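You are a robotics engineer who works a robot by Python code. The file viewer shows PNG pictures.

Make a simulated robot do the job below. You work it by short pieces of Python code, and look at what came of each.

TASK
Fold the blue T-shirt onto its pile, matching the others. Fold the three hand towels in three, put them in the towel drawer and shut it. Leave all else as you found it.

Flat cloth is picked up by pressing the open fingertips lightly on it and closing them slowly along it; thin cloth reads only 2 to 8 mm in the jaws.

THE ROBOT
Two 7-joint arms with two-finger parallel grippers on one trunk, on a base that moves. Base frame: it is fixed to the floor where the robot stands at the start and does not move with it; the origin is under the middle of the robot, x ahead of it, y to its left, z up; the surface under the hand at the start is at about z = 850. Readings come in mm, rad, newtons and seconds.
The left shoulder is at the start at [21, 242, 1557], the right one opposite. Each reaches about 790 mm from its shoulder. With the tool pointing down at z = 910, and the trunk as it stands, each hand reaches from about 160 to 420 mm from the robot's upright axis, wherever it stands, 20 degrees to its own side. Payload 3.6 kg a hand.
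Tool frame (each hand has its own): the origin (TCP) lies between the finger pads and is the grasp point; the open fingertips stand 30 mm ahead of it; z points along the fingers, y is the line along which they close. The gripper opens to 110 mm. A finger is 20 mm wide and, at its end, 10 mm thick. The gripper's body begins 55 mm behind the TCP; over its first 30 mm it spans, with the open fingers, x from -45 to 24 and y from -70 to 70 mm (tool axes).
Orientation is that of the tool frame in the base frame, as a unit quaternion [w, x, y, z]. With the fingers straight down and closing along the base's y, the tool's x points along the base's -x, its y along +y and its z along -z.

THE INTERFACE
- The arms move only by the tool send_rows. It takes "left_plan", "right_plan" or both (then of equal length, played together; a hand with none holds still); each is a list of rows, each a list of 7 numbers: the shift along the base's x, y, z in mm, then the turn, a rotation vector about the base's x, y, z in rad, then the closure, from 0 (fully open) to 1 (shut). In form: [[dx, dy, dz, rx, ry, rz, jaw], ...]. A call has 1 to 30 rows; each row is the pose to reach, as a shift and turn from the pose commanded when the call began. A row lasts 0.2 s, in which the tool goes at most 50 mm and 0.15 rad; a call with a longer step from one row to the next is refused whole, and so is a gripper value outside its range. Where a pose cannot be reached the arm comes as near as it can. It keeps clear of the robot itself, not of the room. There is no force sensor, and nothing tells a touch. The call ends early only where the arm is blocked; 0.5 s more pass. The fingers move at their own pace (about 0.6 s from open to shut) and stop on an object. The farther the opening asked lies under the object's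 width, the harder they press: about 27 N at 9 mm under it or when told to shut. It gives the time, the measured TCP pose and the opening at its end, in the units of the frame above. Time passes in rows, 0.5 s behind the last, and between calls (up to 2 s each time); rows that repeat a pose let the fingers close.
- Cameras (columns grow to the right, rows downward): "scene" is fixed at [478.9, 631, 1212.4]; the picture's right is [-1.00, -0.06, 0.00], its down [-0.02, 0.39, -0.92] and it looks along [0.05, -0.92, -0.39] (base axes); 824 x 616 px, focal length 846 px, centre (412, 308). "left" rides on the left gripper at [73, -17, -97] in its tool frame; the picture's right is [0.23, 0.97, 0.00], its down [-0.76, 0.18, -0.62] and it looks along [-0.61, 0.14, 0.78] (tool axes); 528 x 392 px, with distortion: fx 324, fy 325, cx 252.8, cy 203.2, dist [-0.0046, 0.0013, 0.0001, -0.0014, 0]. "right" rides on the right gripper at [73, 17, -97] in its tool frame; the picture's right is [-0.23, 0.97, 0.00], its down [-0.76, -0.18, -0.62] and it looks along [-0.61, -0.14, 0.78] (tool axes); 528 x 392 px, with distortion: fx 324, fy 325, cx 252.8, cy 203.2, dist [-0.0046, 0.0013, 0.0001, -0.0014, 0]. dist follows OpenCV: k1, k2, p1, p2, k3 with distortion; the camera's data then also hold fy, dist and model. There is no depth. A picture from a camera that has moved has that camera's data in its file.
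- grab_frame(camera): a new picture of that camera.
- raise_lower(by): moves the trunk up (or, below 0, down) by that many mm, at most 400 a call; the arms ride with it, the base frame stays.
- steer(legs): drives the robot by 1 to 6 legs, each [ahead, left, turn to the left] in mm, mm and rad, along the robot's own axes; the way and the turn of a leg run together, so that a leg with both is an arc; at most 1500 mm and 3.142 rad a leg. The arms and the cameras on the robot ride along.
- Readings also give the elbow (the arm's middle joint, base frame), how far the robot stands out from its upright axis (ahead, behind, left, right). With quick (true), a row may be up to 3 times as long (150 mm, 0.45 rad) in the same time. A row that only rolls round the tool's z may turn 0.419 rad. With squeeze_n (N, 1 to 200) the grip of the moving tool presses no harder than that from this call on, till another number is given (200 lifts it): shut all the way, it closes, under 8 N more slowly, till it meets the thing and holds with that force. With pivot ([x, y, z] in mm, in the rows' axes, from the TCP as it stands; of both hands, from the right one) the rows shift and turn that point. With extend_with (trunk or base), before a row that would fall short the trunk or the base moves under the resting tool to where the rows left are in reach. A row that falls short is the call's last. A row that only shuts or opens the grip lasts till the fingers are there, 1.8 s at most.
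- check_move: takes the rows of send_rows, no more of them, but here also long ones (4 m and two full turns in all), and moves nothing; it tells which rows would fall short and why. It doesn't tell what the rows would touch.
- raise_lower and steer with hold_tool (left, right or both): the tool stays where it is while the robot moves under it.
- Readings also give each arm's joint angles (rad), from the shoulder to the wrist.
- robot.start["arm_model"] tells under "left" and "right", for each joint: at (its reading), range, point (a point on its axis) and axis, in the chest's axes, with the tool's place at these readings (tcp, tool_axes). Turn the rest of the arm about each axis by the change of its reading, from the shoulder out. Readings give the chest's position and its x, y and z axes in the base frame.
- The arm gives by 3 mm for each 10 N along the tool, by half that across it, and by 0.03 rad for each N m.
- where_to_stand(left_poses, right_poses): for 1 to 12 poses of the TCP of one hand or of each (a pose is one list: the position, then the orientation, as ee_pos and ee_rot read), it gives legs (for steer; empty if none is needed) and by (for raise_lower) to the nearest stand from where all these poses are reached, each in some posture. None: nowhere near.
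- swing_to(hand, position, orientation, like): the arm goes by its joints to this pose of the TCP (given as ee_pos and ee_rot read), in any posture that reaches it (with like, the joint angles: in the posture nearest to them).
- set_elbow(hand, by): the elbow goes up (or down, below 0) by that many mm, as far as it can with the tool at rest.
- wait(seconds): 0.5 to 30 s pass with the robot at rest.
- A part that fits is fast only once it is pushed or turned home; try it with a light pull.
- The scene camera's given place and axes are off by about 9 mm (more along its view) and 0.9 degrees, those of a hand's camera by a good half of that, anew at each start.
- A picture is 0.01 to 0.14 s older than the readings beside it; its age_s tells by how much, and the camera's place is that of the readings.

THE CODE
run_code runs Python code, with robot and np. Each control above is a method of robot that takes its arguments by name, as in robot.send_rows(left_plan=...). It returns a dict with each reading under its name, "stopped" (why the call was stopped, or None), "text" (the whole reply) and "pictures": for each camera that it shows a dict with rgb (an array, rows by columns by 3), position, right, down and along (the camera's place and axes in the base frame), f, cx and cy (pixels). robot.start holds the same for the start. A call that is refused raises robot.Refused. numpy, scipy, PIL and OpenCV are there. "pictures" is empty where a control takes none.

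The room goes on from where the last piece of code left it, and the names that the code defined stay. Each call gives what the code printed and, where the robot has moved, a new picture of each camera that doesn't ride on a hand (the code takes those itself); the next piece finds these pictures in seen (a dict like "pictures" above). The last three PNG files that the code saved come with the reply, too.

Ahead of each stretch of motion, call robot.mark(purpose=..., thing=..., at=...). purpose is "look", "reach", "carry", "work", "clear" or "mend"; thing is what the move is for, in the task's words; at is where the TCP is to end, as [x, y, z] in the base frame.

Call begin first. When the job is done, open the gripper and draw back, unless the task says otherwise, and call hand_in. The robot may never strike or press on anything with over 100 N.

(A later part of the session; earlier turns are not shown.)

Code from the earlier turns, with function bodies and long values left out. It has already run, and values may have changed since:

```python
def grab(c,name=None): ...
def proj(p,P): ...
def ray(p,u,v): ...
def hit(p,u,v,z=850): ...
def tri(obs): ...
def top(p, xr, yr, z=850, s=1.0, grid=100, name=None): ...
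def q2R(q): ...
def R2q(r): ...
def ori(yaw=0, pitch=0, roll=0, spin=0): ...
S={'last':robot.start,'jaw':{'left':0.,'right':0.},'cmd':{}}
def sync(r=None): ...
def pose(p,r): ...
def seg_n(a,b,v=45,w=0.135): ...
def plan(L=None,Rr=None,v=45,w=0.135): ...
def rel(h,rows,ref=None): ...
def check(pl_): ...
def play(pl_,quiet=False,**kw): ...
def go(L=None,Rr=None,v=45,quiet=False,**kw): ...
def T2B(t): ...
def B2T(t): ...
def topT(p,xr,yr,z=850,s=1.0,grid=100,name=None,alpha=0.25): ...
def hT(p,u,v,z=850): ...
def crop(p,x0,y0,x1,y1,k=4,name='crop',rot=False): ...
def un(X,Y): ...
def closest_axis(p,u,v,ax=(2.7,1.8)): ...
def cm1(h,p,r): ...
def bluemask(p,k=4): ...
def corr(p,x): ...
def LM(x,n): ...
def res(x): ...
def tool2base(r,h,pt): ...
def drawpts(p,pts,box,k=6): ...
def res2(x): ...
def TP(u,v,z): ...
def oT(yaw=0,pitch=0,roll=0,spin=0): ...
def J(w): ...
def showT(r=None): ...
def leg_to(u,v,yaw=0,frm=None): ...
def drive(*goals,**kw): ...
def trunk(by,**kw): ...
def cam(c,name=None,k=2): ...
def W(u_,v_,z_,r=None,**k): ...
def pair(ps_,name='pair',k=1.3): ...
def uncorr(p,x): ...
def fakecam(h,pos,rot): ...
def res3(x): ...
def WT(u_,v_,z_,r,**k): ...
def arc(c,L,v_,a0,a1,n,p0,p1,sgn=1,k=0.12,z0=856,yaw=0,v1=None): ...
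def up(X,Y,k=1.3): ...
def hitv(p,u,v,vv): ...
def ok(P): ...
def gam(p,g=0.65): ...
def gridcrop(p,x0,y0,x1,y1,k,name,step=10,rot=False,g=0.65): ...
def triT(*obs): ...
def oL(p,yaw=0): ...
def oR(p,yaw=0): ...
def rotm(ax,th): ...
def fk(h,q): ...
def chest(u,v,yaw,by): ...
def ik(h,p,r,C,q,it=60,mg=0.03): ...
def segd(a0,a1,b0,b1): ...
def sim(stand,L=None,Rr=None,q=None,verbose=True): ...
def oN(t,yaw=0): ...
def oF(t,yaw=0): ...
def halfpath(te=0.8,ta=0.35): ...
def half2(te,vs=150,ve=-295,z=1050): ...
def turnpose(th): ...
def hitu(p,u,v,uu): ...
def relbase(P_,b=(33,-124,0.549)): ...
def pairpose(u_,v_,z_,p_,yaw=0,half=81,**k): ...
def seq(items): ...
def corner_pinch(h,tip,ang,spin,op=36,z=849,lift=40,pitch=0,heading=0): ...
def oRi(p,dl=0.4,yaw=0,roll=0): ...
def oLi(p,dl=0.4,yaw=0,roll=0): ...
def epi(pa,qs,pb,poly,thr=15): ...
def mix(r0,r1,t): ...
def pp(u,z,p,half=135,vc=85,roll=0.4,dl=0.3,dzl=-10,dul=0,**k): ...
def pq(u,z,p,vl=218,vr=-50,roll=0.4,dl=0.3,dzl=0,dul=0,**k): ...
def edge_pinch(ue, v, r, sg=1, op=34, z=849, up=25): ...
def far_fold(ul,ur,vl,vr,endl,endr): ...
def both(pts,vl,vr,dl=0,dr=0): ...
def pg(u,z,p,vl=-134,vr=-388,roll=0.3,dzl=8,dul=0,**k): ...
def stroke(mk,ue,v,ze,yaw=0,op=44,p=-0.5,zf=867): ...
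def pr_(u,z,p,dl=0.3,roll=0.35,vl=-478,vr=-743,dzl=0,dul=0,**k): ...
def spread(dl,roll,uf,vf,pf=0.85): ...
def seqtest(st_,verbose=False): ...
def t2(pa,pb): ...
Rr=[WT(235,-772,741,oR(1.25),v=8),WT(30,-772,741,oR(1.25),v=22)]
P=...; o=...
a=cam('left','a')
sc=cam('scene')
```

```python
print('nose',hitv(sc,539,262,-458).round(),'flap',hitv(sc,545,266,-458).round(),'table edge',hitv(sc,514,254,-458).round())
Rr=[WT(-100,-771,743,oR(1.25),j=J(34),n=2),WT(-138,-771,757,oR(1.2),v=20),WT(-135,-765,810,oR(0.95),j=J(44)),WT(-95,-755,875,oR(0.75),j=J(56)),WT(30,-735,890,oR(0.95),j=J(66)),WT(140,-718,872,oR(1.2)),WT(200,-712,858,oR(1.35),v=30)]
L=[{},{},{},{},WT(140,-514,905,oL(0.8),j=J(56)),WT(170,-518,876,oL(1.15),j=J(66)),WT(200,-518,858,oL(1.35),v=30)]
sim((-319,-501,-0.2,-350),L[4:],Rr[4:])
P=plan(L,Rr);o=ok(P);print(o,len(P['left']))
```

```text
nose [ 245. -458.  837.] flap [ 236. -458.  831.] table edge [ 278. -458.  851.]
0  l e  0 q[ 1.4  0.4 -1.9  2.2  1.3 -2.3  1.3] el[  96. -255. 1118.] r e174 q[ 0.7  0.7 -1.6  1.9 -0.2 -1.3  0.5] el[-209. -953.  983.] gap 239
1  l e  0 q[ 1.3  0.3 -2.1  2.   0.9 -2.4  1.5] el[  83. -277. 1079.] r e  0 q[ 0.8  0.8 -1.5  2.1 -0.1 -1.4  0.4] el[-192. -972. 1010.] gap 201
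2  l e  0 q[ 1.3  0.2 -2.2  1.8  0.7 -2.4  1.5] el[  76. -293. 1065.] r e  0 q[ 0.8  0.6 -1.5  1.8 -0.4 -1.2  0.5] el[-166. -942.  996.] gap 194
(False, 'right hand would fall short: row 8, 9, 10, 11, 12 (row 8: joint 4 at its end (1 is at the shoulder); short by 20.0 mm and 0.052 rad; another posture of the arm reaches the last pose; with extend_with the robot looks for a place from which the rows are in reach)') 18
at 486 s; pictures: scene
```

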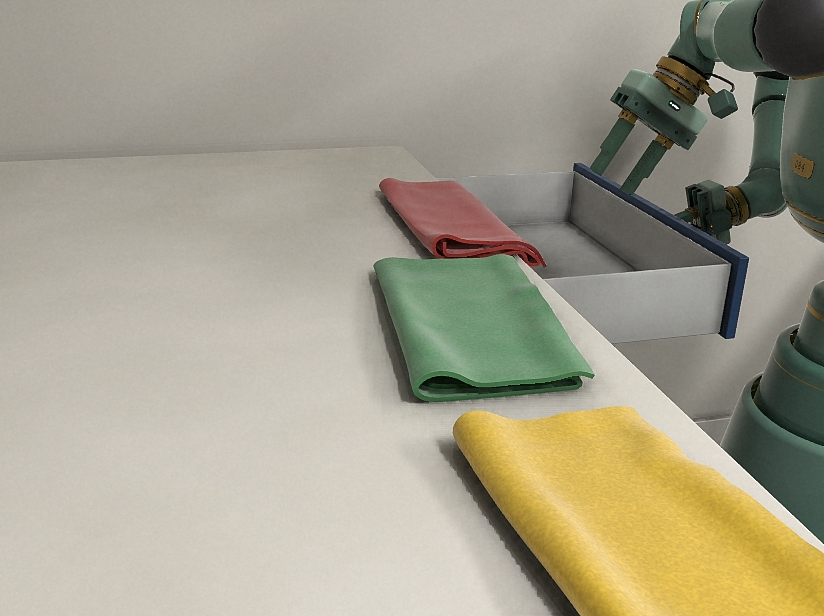

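```python
Rr=[WT(-100,-771,743,oR(1.25),j=J(34),n=2),WT(-138,-771,757,oR(1.25),v=20),WT(-135,-768,830,oR(1.3),j=J(44)),WT(-100,-760,890,oR(1.3),j=J(56)),WT(40,-738,895,oR(1.3),j=J(66)),WT(140,-718,878,oR(1.33)),WT(200,-712,858,oR(1.35),v=30)]
L=[{},{},{},{},WT(150,-514,905,oL(0.85),j=J(56)),WT(178,-518,878,oL(1.15),j=J(66)),WT(200,-518,858,oL(1.35),v=30)]
P=plan(L,Rr);o=ok(P);print(o,len(P['left']))
if o[0]:
    robot.mark(purpose='clear',thing='towel drawer',at=[float(x) for x in Rr[1]['p']])
    play(plan(None,Rr[:2]),quiet=True)
    robot.mark(purpose='reach',thing='red hand towel',at=[float(x) for x in TP(228,-712,866)])
    play(plan(L[2:],Rr[2:]))
    a=cam('left','a'); b=cam('right','b')
```

```text
(True, 'every row is in reach') 19
t 490.6 stopped None | baseT [-319. -501.] -0.2 chestT [-274. -512. 1208.] bow 0.129
   left [ 170.7 -518.2  865. ] w 66.1 elbow [  70. -288. 1060.] [ 1.26  0.23 -2.14  1.76  0.66 -2.34  1.48]
   right [ 171.  -712.1  865.3] w 65.9 elbow [-241. -891.  932.] [ 0.38  0.48 -0.92  1.81 -0.52 -0.87 -0.02]
at 491 s; pictures: scene, a.png, b.png
```

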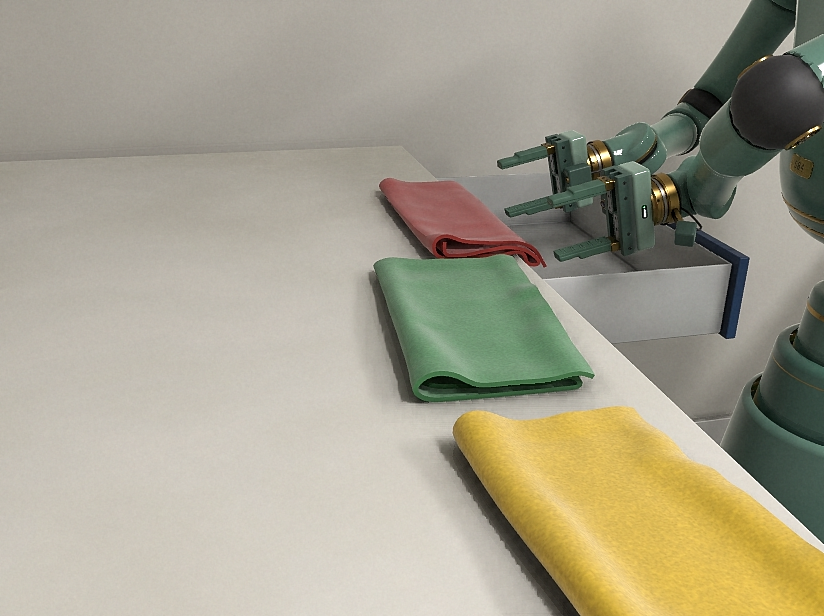

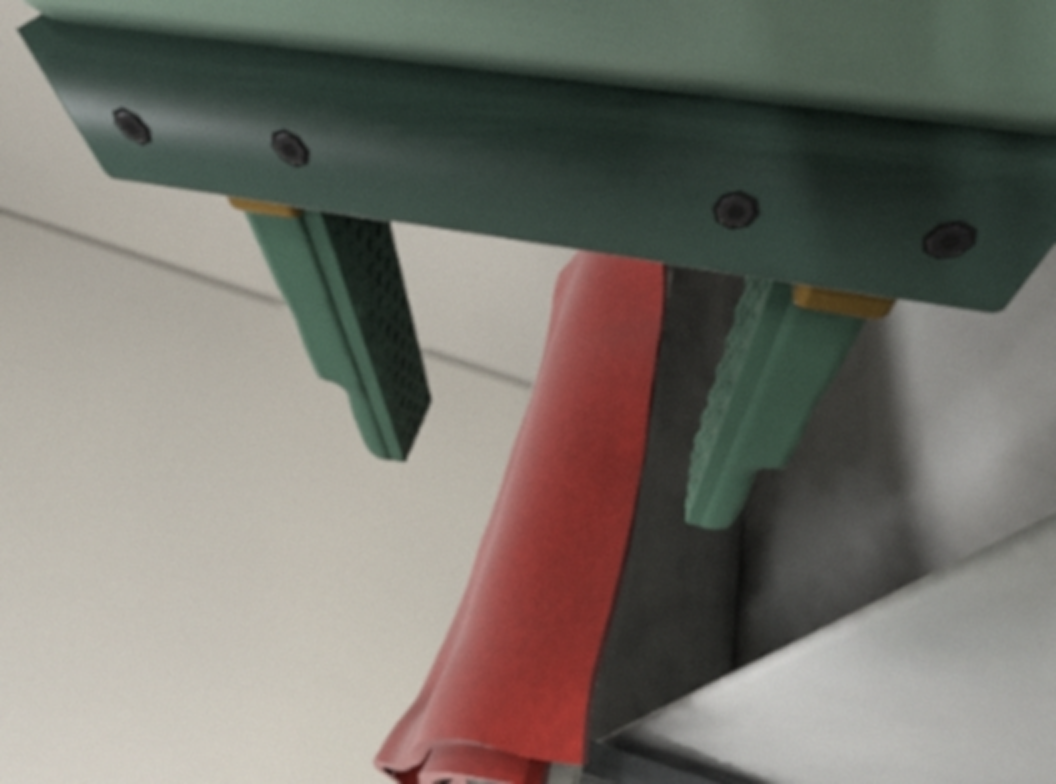

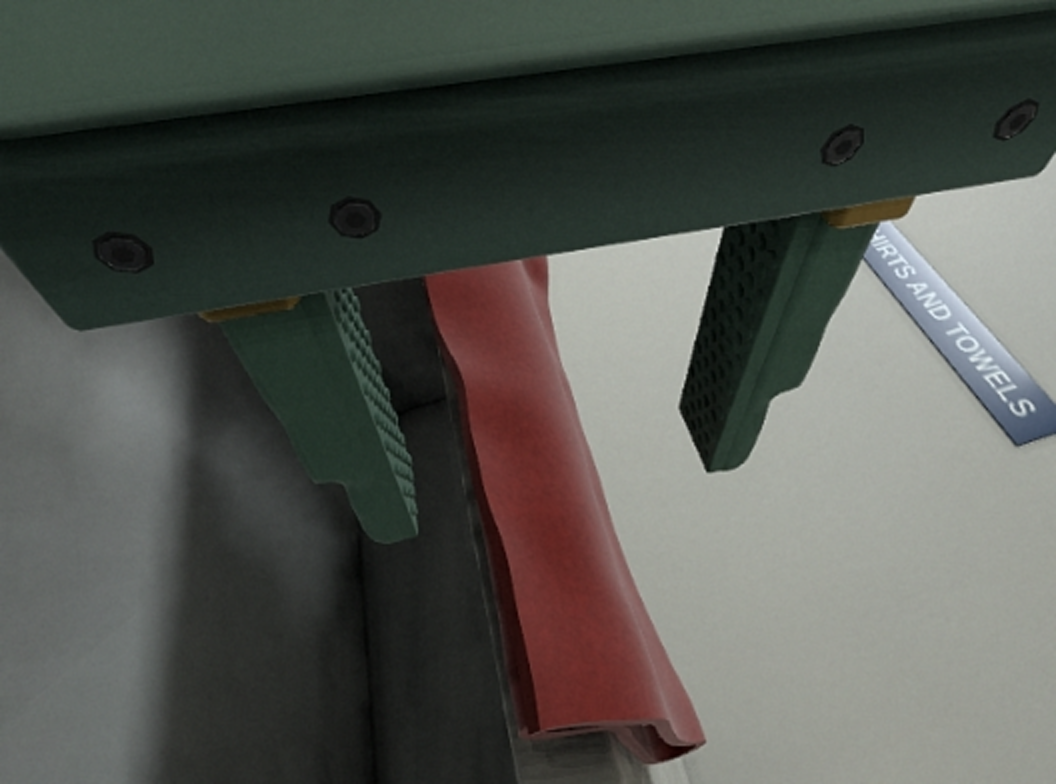

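```python
print('L flap edge',[hitu(a,*un(*x),228).round() for x in [(583,762),(605,650),(628,540),(650,430),(662,300)]])
print('R flap edge',[hitu(b,*un(*x),230).round() for x in [(540,728),(515,600),(497,520),(462,380)]])
print('R nose',[hitu(b,*un(*x),240).round() for x in [(524,732),(500,600),(483,520)]])
print('R slab bottom',[hitu(b,*un(*x),268).round() for x in [(518,780),(485,600)]],'slab top',hitu(b,*un(655,780),268).round())
print('L wall top',[hT(a,*un(*x),800).round() for x in [(620,735),(830,625),(1050,518)]])
print('R back wall floor line',[hT(b,*un(*x),701).round() for x in [(360,540),(372,770)]],'L',[hT(a,*un(*x),701).round() for x in [(742,540),(737,660)]])
```

```text
L flap edge [array([ 228., -464.,  827.]), array([ 228., -489.,  826.]), array([ 228., -519.,  825.]), array([ 228., -557.,  824.]), array([ 228., -614.,  828.])]
R flap edge [array([ 230., -756.,  835.]), array([ 230., -725.,  836.]), array([ 230., -701.,  835.]), array([ 230., -648.,  833.])]
R nose [array([ 240., -754.,  829.]), array([ 240., -720.,  829.]), array([ 240., -695.,  829.])]
R slab bottom [array([ 268., -760.,  818.]), array([ 268., -708.,  818.])] slab top [ 268. -770.  855.]
L wall top [array([ 294., -484.,  800.]), array([ 172., -488.,  800.]), array([ 124., -489.,  800.])]
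R back wall floor line [array([ 435., -581.,  701.]), array([ 432., -716.,  701.])] L [array([ 427., -641.,  701.]), array([ 425., -566.,  701.])]
at 491 s; pictures: none, as the robot has not moved
```

```python
def clamp(mk,v,zl=808,p=1.3,ul=258,op=76,yaw=0):
    n=np.array([np.cos(p),np.sin(p)]);d=np.array([np.sin(p),-np.cos(p)]);c=np.array([ul,zl])+op/2*n;c0=c-np.array([50,-3])
    r=mk(p,yaw)
    return [WT(c0[0],v,c0[1],r,j=J(op),v=20),WT(c[0],v,c[1],r,v=16),WT(ul+1,v,862,r,j=J(30),n=4),WT(ul+1,v,861,r,j=1,n=3),dict(n=1)]
L=clamp(oL,-523,808);Rr=clamp(oR,-710,812)
P=plan(L,Rr);o=ok(P);print(o,len(P['left']))
if o[0]:
    play(plan(L[:2],Rr[:2]))
    a=cam('left','a'); b=cam('right','b')
```

```text
(True, 'every row is in reach') 14
t 492.2 stopped None | baseT [-319. -501.] -0.2 chestT [-274. -512. 1208.] bow 0.13
   left [ 238.8 -522.9  852.9] w 76.1 elbow [  83. -302. 1088.] [ 1.37  0.19 -2.2   1.56  0.59 -1.95  1.33]
   right [ 239.3 -710.   856.8] w 75.8 elbow [-183. -870.  941.] [ 0.56  0.37 -0.94  1.56 -0.41 -0.79 -0.09]
at 492 s; pictures: scene, a.png, b.png
```

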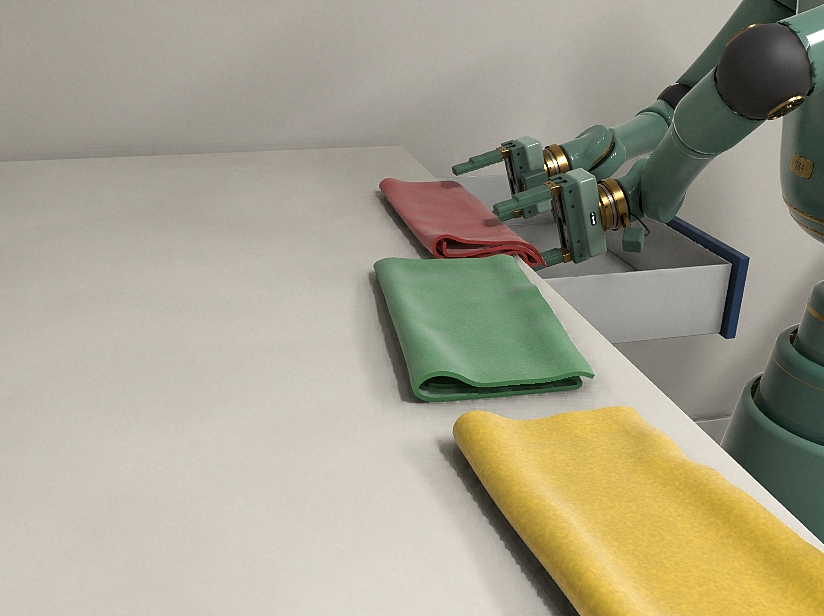

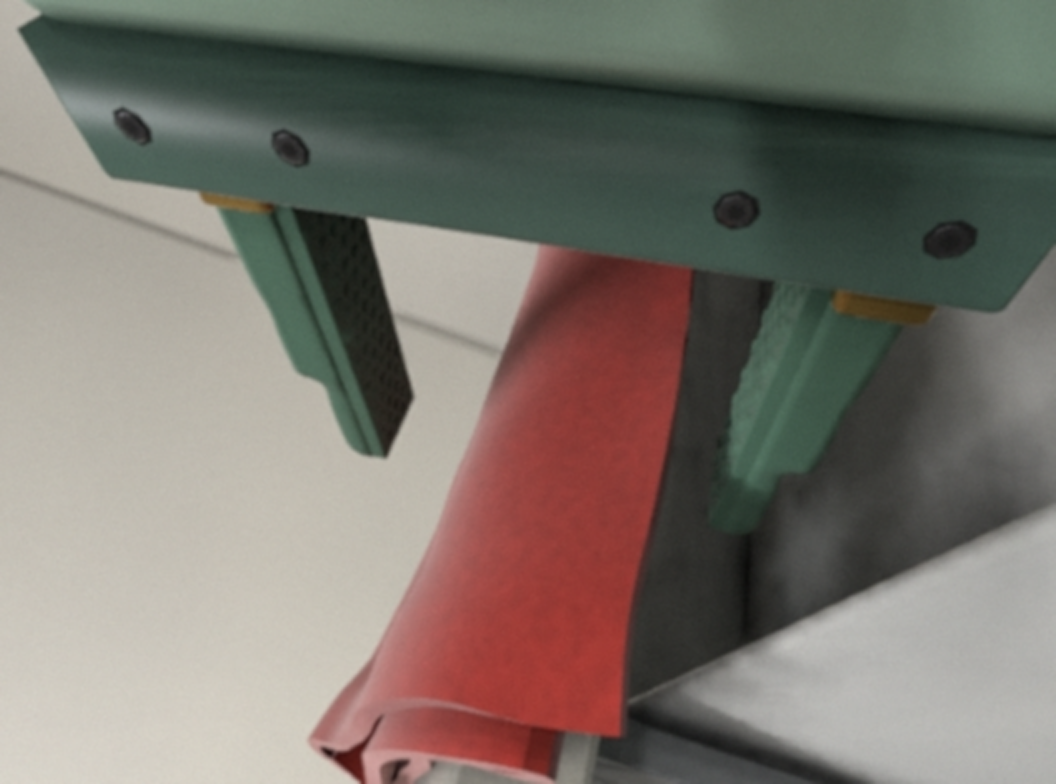

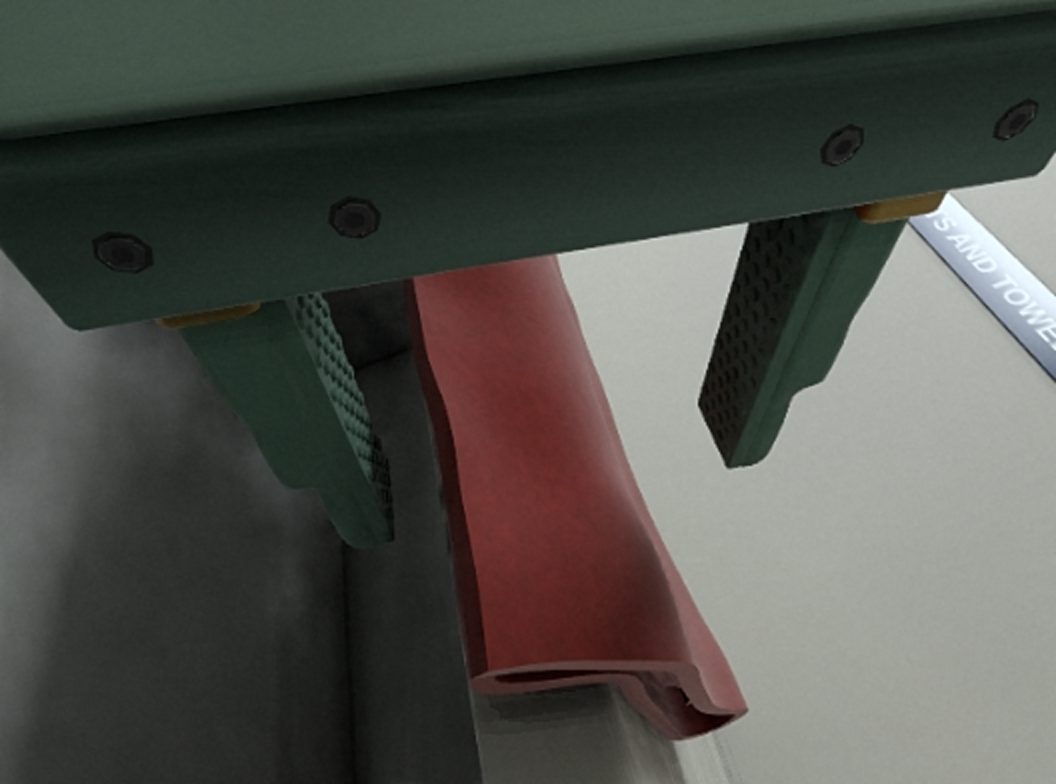

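```python
play(plan(L[2:],Rr[2:]))
a=cam('left','a'); b=cam('right','b')
```

```text
t 494.4 stopped None | baseT [-319. -501.] -0.2 chestT [-274. -512. 1208.] bow 0.13
   left [ 230.  -523.4  869.2] w 7.6 elbow [  85. -293. 1093.] [ 1.38  0.22 -2.16  1.64  0.62 -2.01  1.32]
   right [ 229.7 -710.3  869.1] w 7.4 elbow [-190. -876.  941.] [ 0.55  0.4  -0.93  1.64 -0.35 -0.84 -0.12]
at 495 s; pictures: scene, a.png, b.png
```

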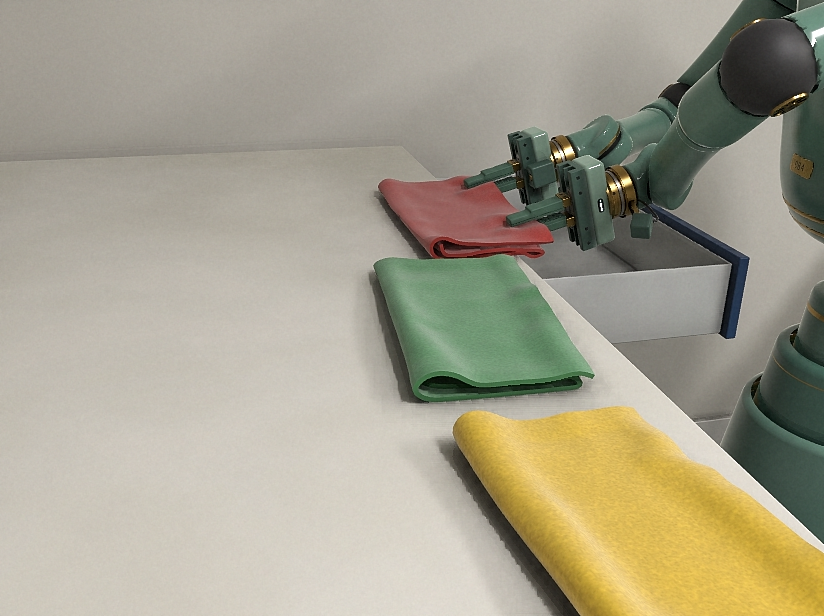

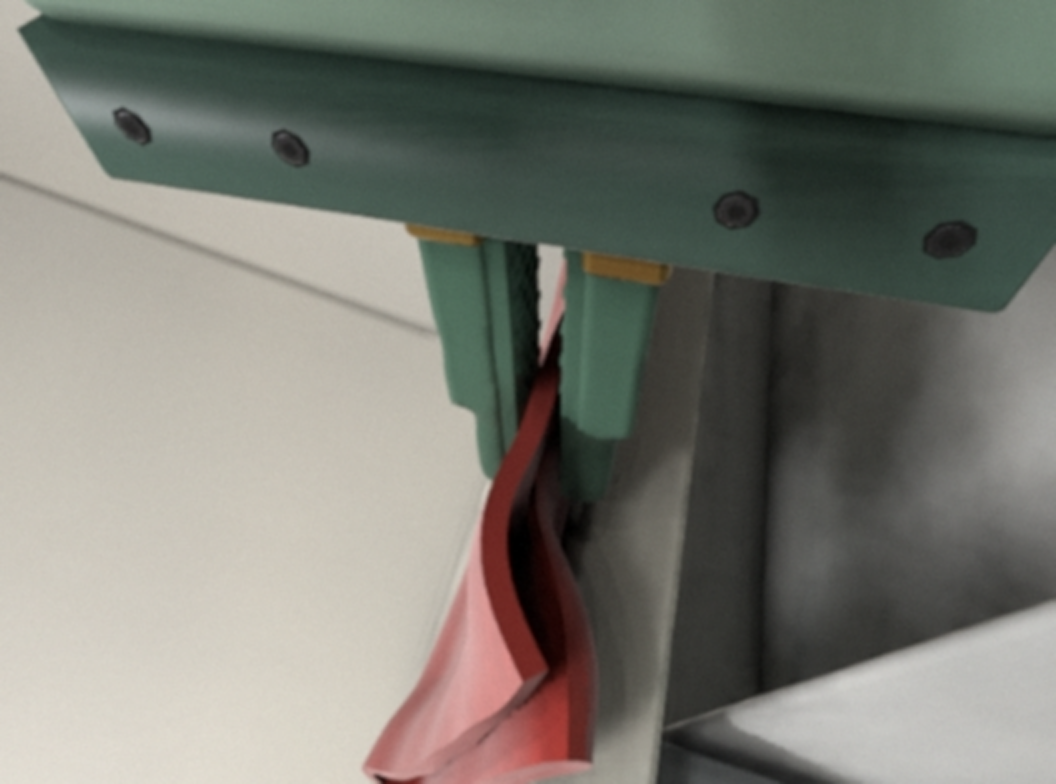

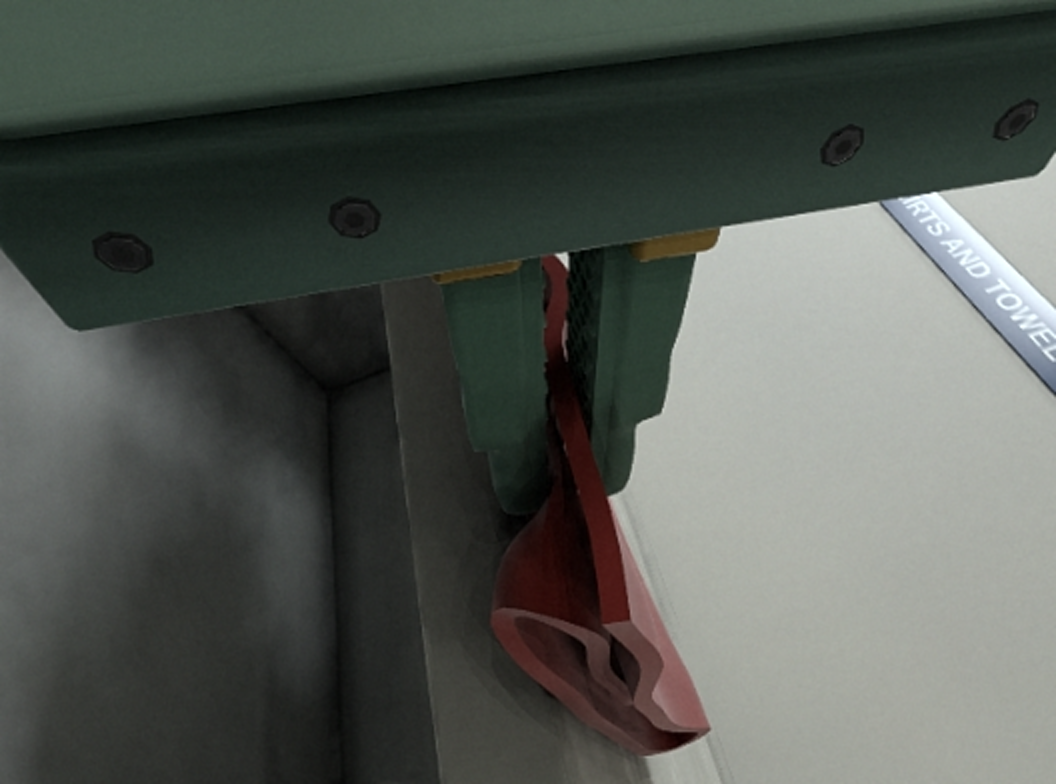

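```python
def carry(path,vl,vr,yaw=0):
    return [WT(u_,vl+dv,z_,oL(p_,yaw),v=s_) for u_,dv,z_,p_,s_ in path],[WT(u_,vr+dv,z_,oR(p_,yaw),v=s_) for u_,dv,z_,p_,s_ in path]
path=[(250,-25,885,1.15,22),(235,-80,925,0.95,30),(212,-130,952,0.8,25),(205,-130,925,0.78,20),(215,-130,845,0.75,25)]
L,Rr=carry(path,-523,-710)
P=plan(L,Rr);o=ok(P);print(o,len(P['left']))
lay=[(205,-130,815,0.75,15),(178,-130,785,0.75,18),(150,-130,750,0.75,18),(130,-130,718,0.75,15)]
L2,R2=carry(lay,-523,-710);print(ok(plan(L+L2,Rr+R2)))
sim((-319,-501,-0.2,-350),L+L2,Rr+R2);
```

```text
(True, 'every row is in reach') 14
(True, 'every row is in reach')
0  l e  0 q[ 1.5  0.2 -2.1  1.7  0.8 -2.   1.2] el[  96. -299. 1116.] r e  0 q[ 0.6  0.5 -0.9  1.8  0.1 -1.  -0.3] el[-180. -911.  963.] gap 187
1  l e  0 q[ 1.5  0.1 -1.9  1.7  1.1 -1.9  1. ] el[  99. -332. 1146.] r e  0 q[ 0.8  0.7 -0.9  1.9  0.6 -1.3 -0.4] el[-174. -960. 1008.] gap 187
2  l e  0 q[ 1.6 -0.  -1.8  1.6  1.3 -2.   0.9] el[  92. -372. 1162.] r e  0 q[ 0.8  0.8 -0.8  2.   1.  -1.4 -0.5] el[-183. -996. 1048.] gap 187
3  l e  0 q[ 1.5 -0.  -1.8  1.5  1.3 -1.9  0.9] el[  89. -374. 1147.] r e  0 q[ 0.8  0.8 -0.8  2.   0.9 -1.4 -0.5] el[-191. -994. 1040.] gap 187
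4  l e  0 q[ 1.4 -0.1 -1.9  1.4  1.1 -1.7  0.8] el[  74. -381. 1104.] r e  0 q[ 0.7  0.8 -0.9  1.8  0.8 -1.2 -0.6] el[-192. -974. 1012.] gap 187
5  l e  0 q[ 1.3 -0.1 -1.9  1.3  1.  -1.7  0.9] el[  66. -386. 1087.] r e  0 q[ 0.7  0.7 -0.9  1.7  0.7 -1.1 -0.6] el[-202. -970. 1003.] gap 187
6  l e  0 q[ 1.3 -0.1 -1.9  1.3  1.  -1.7  0.9] el[  54. -392. 1068.] r e  0 q[ 0.6  0.8 -0.9  1.8  0.6 -1.  -0.5] el[-225. -972.  995.] gap 187
7  l e  0 q[ 1.2 -0.1 -2.   1.3  0.9 -1.7  1. ] el[  37. -400. 1046.] r e  0 q[ 0.5  0.8 -0.9  1.8  0.5 -0.9 -0.5] el[-248. -970.  986.] gap 187
8  l e  0 q[ 1.1 -0.2 -2.1  1.2  0.9 -1.6  1. ] el[  19. -408. 1028.] r e  0 q[ 0.4  0.8 -0.9  1.7  0.3 -0.8 -0.5] el[-262. -964.  977.] gap 187
at 495 s; pictures: scene
```

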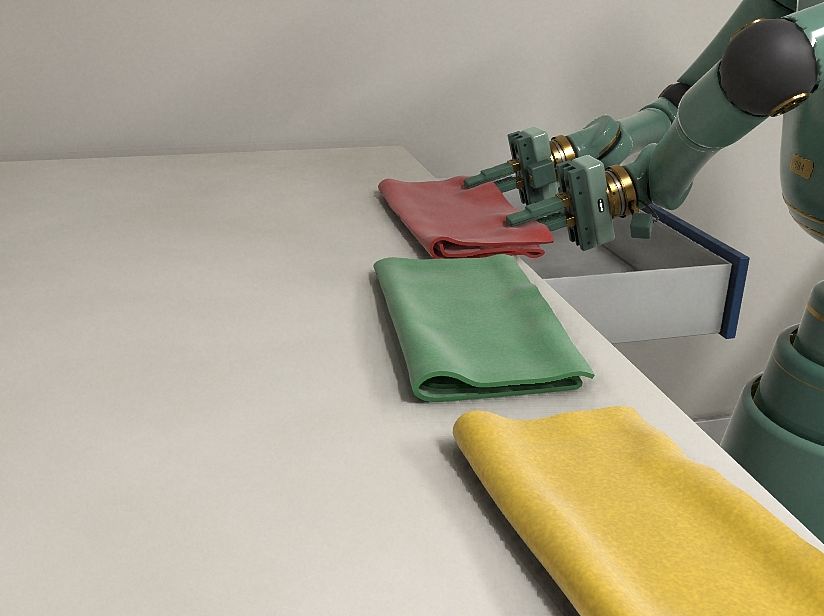

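```python
robot.mark(purpose='carry',thing='red hand towel',at=[float(x) for x in R2[-1]['p']])
play(plan(L[:4],Rr[:4]))
a=cam('left','a'); b=cam('right','b')
```

```text
t 497.3 stopped None | baseT [-319. -501.] -0.2 chestT [-274. -512. 1210.] bow 0.129
   left [ 183.3 -653.1  946. ] w 7.6 elbow [  85. -375. 1150.] [ 1.53 -0.02 -1.8   1.54  1.27 -1.92  0.94]
   right [ 183.7 -840.1  946.2] w 7.4 elbow [-192. -996. 1045.] [ 0.82  0.84 -0.86  1.95  0.94 -1.34 -0.46]
at 498 s; pictures: scene, a.png, b.png
```

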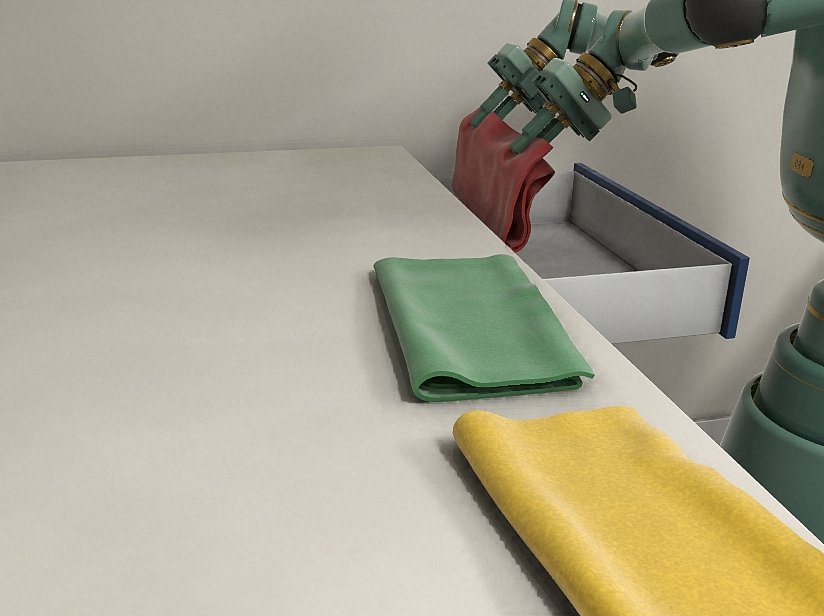

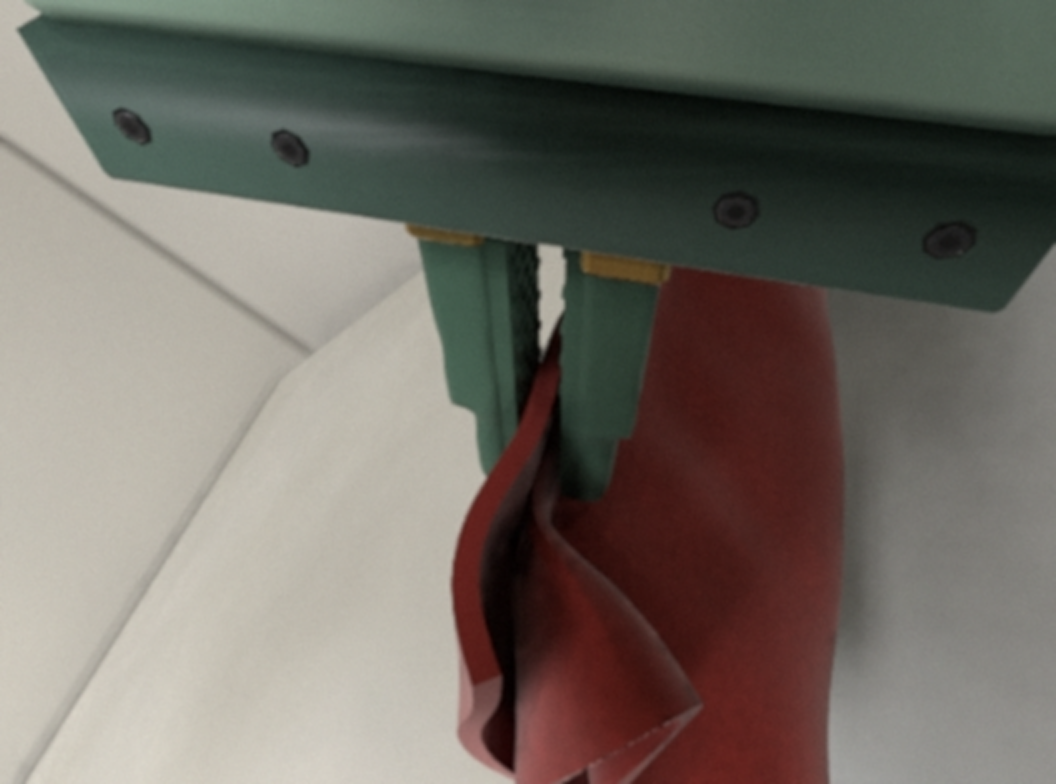

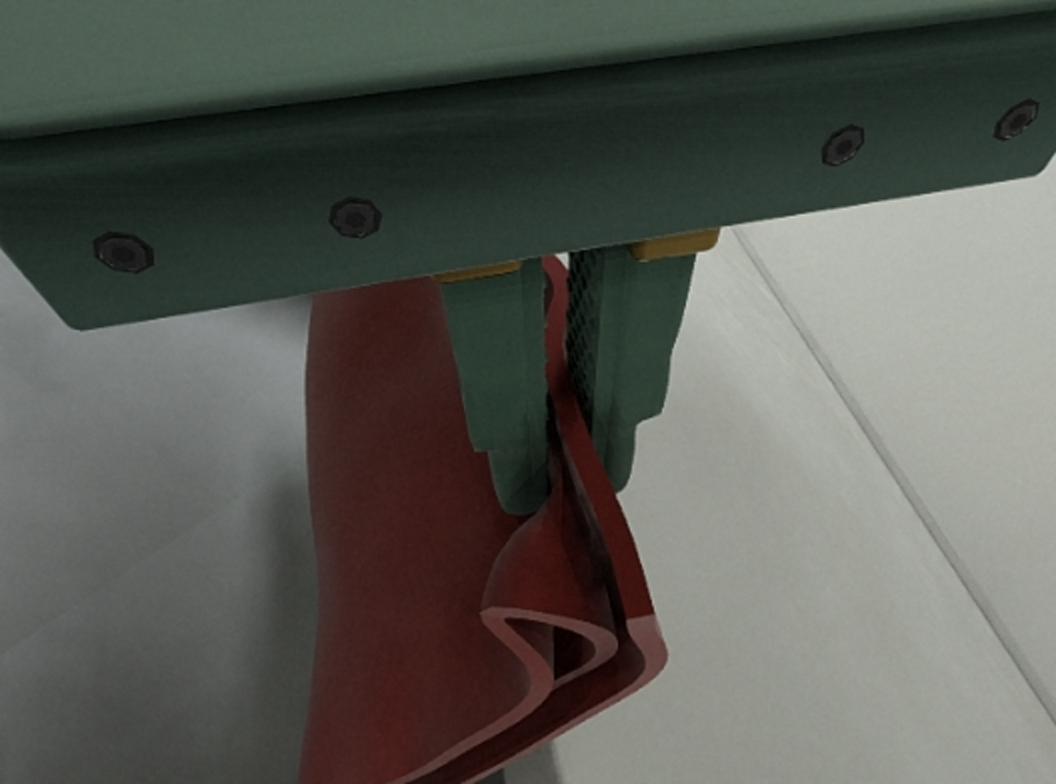

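```python
sc=cam('scene')
print('bottom',hitv(sc,517,252,-590).round(),'tips',hitv(sc,516,151,-653).round(),'top',hitv(sc,552,148,-590).round())
gridcrop(sc,420,80,660,280,4,'c',20,False,1.0)
```

```text
bottom [ 222. -590.  802.] tips [ 208. -653.  930.] top [ 181. -590.  947.]
at 500 s; pictures: c.png
```

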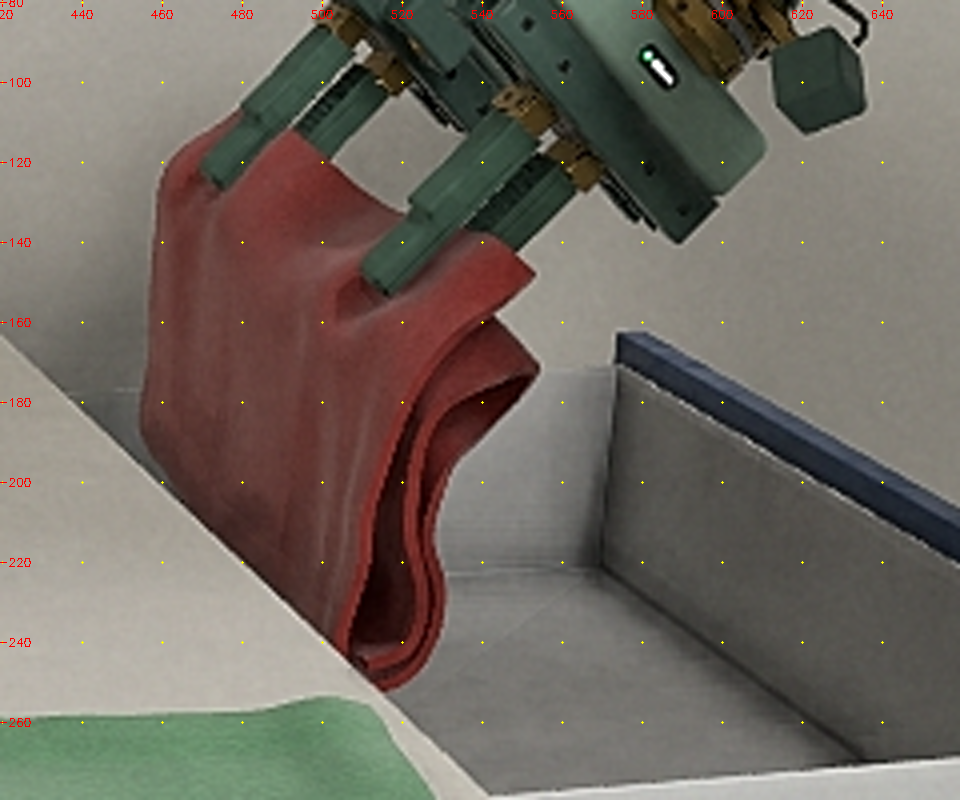

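```python
lay=[(222,-130,870,0.77,30),(230,-130,830,0.77,18),(212,-130,813,0.76,13),(182,-130,790,0.75,16),(155,-130,755,0.75,18),(138,-130,720,0.75,14)]
L2,R2=carry(lay,-523,-710);P=plan(L2,R2);o=ok(P);print(o)
if o[0]: play(P)
a=cam('left','a'); b=cam('right','b')
```

```text
(True, 'every row is in reach')
t 503.5 stopped None | baseT [-319. -501.] -0.2 chestT [-274. -512. 1209.] bow 0.129
   left [ 117.3 -652.6  742.2] w 7.6 elbow [  20. -407. 1032.] [ 1.13 -0.18 -2.05  1.18  0.86 -1.62  1.  ]
   right [ 117.1 -840.2  742.7] w 7.4 elbow [-255. -964.  981.] [ 0.43  0.76 -0.93  1.68  0.36 -0.82 -0.49]
at 504 s; pictures: scene, a.png, b.png
```

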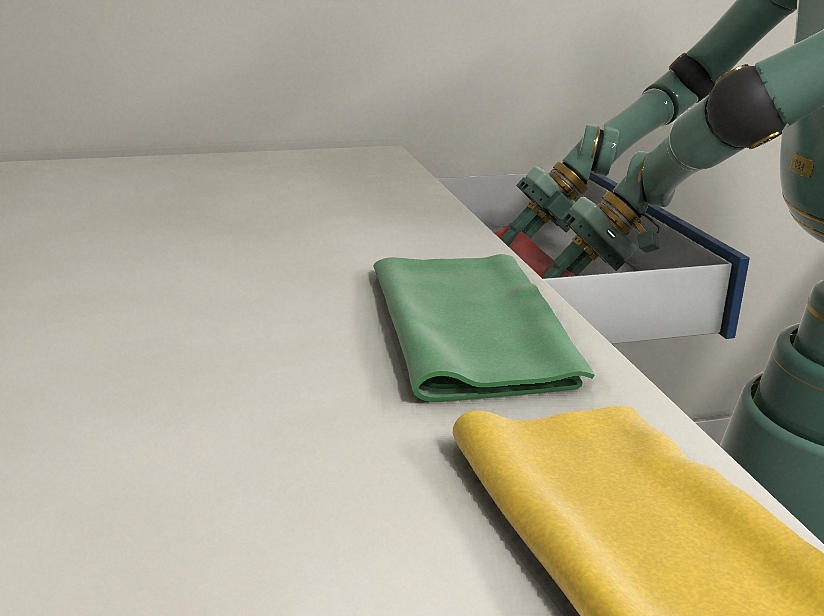

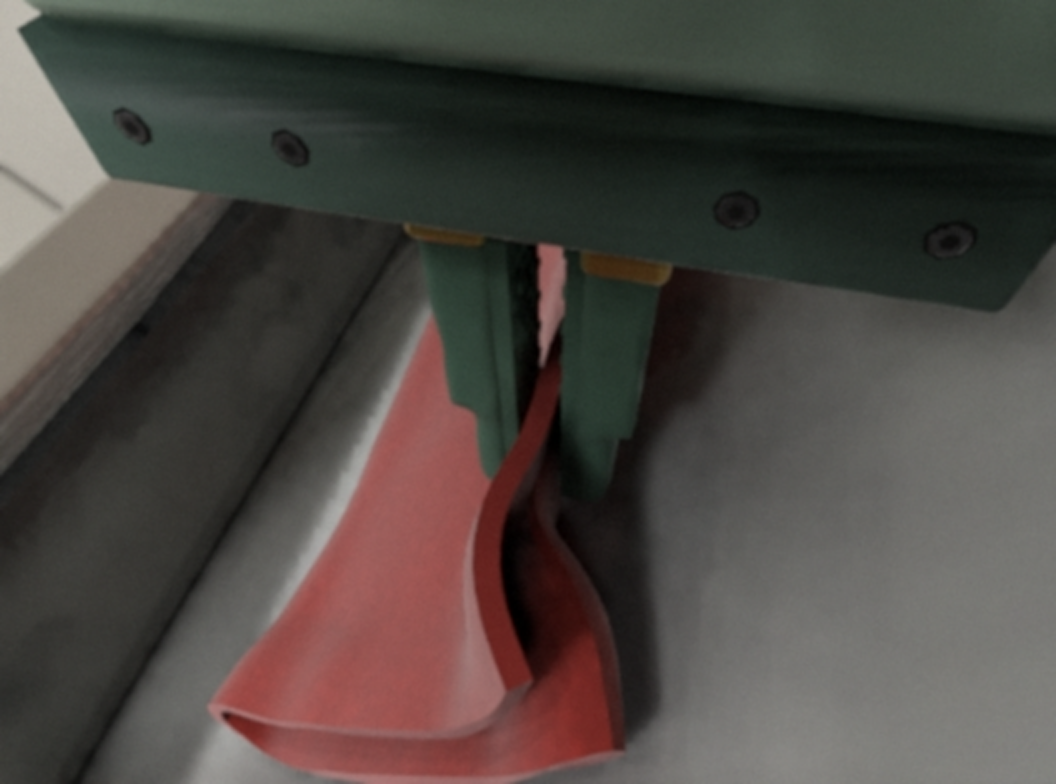

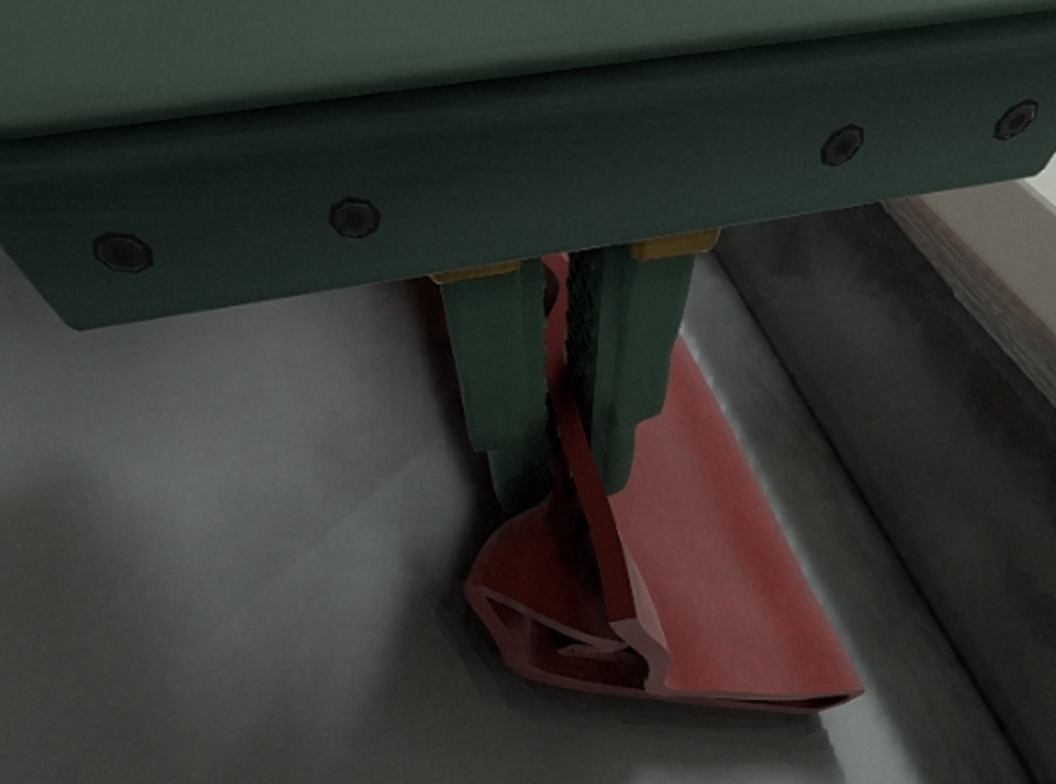

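```python
C=[(131,720,0.75,dict(v=8)),(131,724,0.75,dict(j=J(20),n=2)),(100,737,0.72,dict(v=12)),(88,770,0.55,dict(v=22,j=J(30))),(110,850,0.35,dict(j=J(44),v=35))]
L=[WT(u_,-653,z_,oL(p_),**k) for u_,z_,p_,k in C];Rr=[WT(u_,-840,z_,oR(p_),**k) for u_,z_,p_,k in C]
P=plan(L,Rr);o=ok(P);print(o)
if o[0]:
    robot.mark(purpose='clear',thing='red hand towel',at=[float(x) for x in Rr[-1]['p']])
    play(P)
    a=cam('left','a'); b=cam('right','b')
```

```text
(True, 'every row is in reach')
t 506.4 stopped None | baseT [-319. -501.] -0.2 chestT [-274. -512. 1208.] bow 0.13
   left [  98.9 -653.   878.6] w 43.9 elbow [  73. -368. 1098.] [ 1.36 -0.01 -1.69  1.56  1.48 -1.88  0.86]
   right [  99.3 -840.2  878.5] w 43.9 elbow [ -205. -1002.  1043.] [ 0.78  0.88 -0.91  1.98  1.31 -1.68 -0.36]
at 506 s; pictures: scene, a.png, b.png
```

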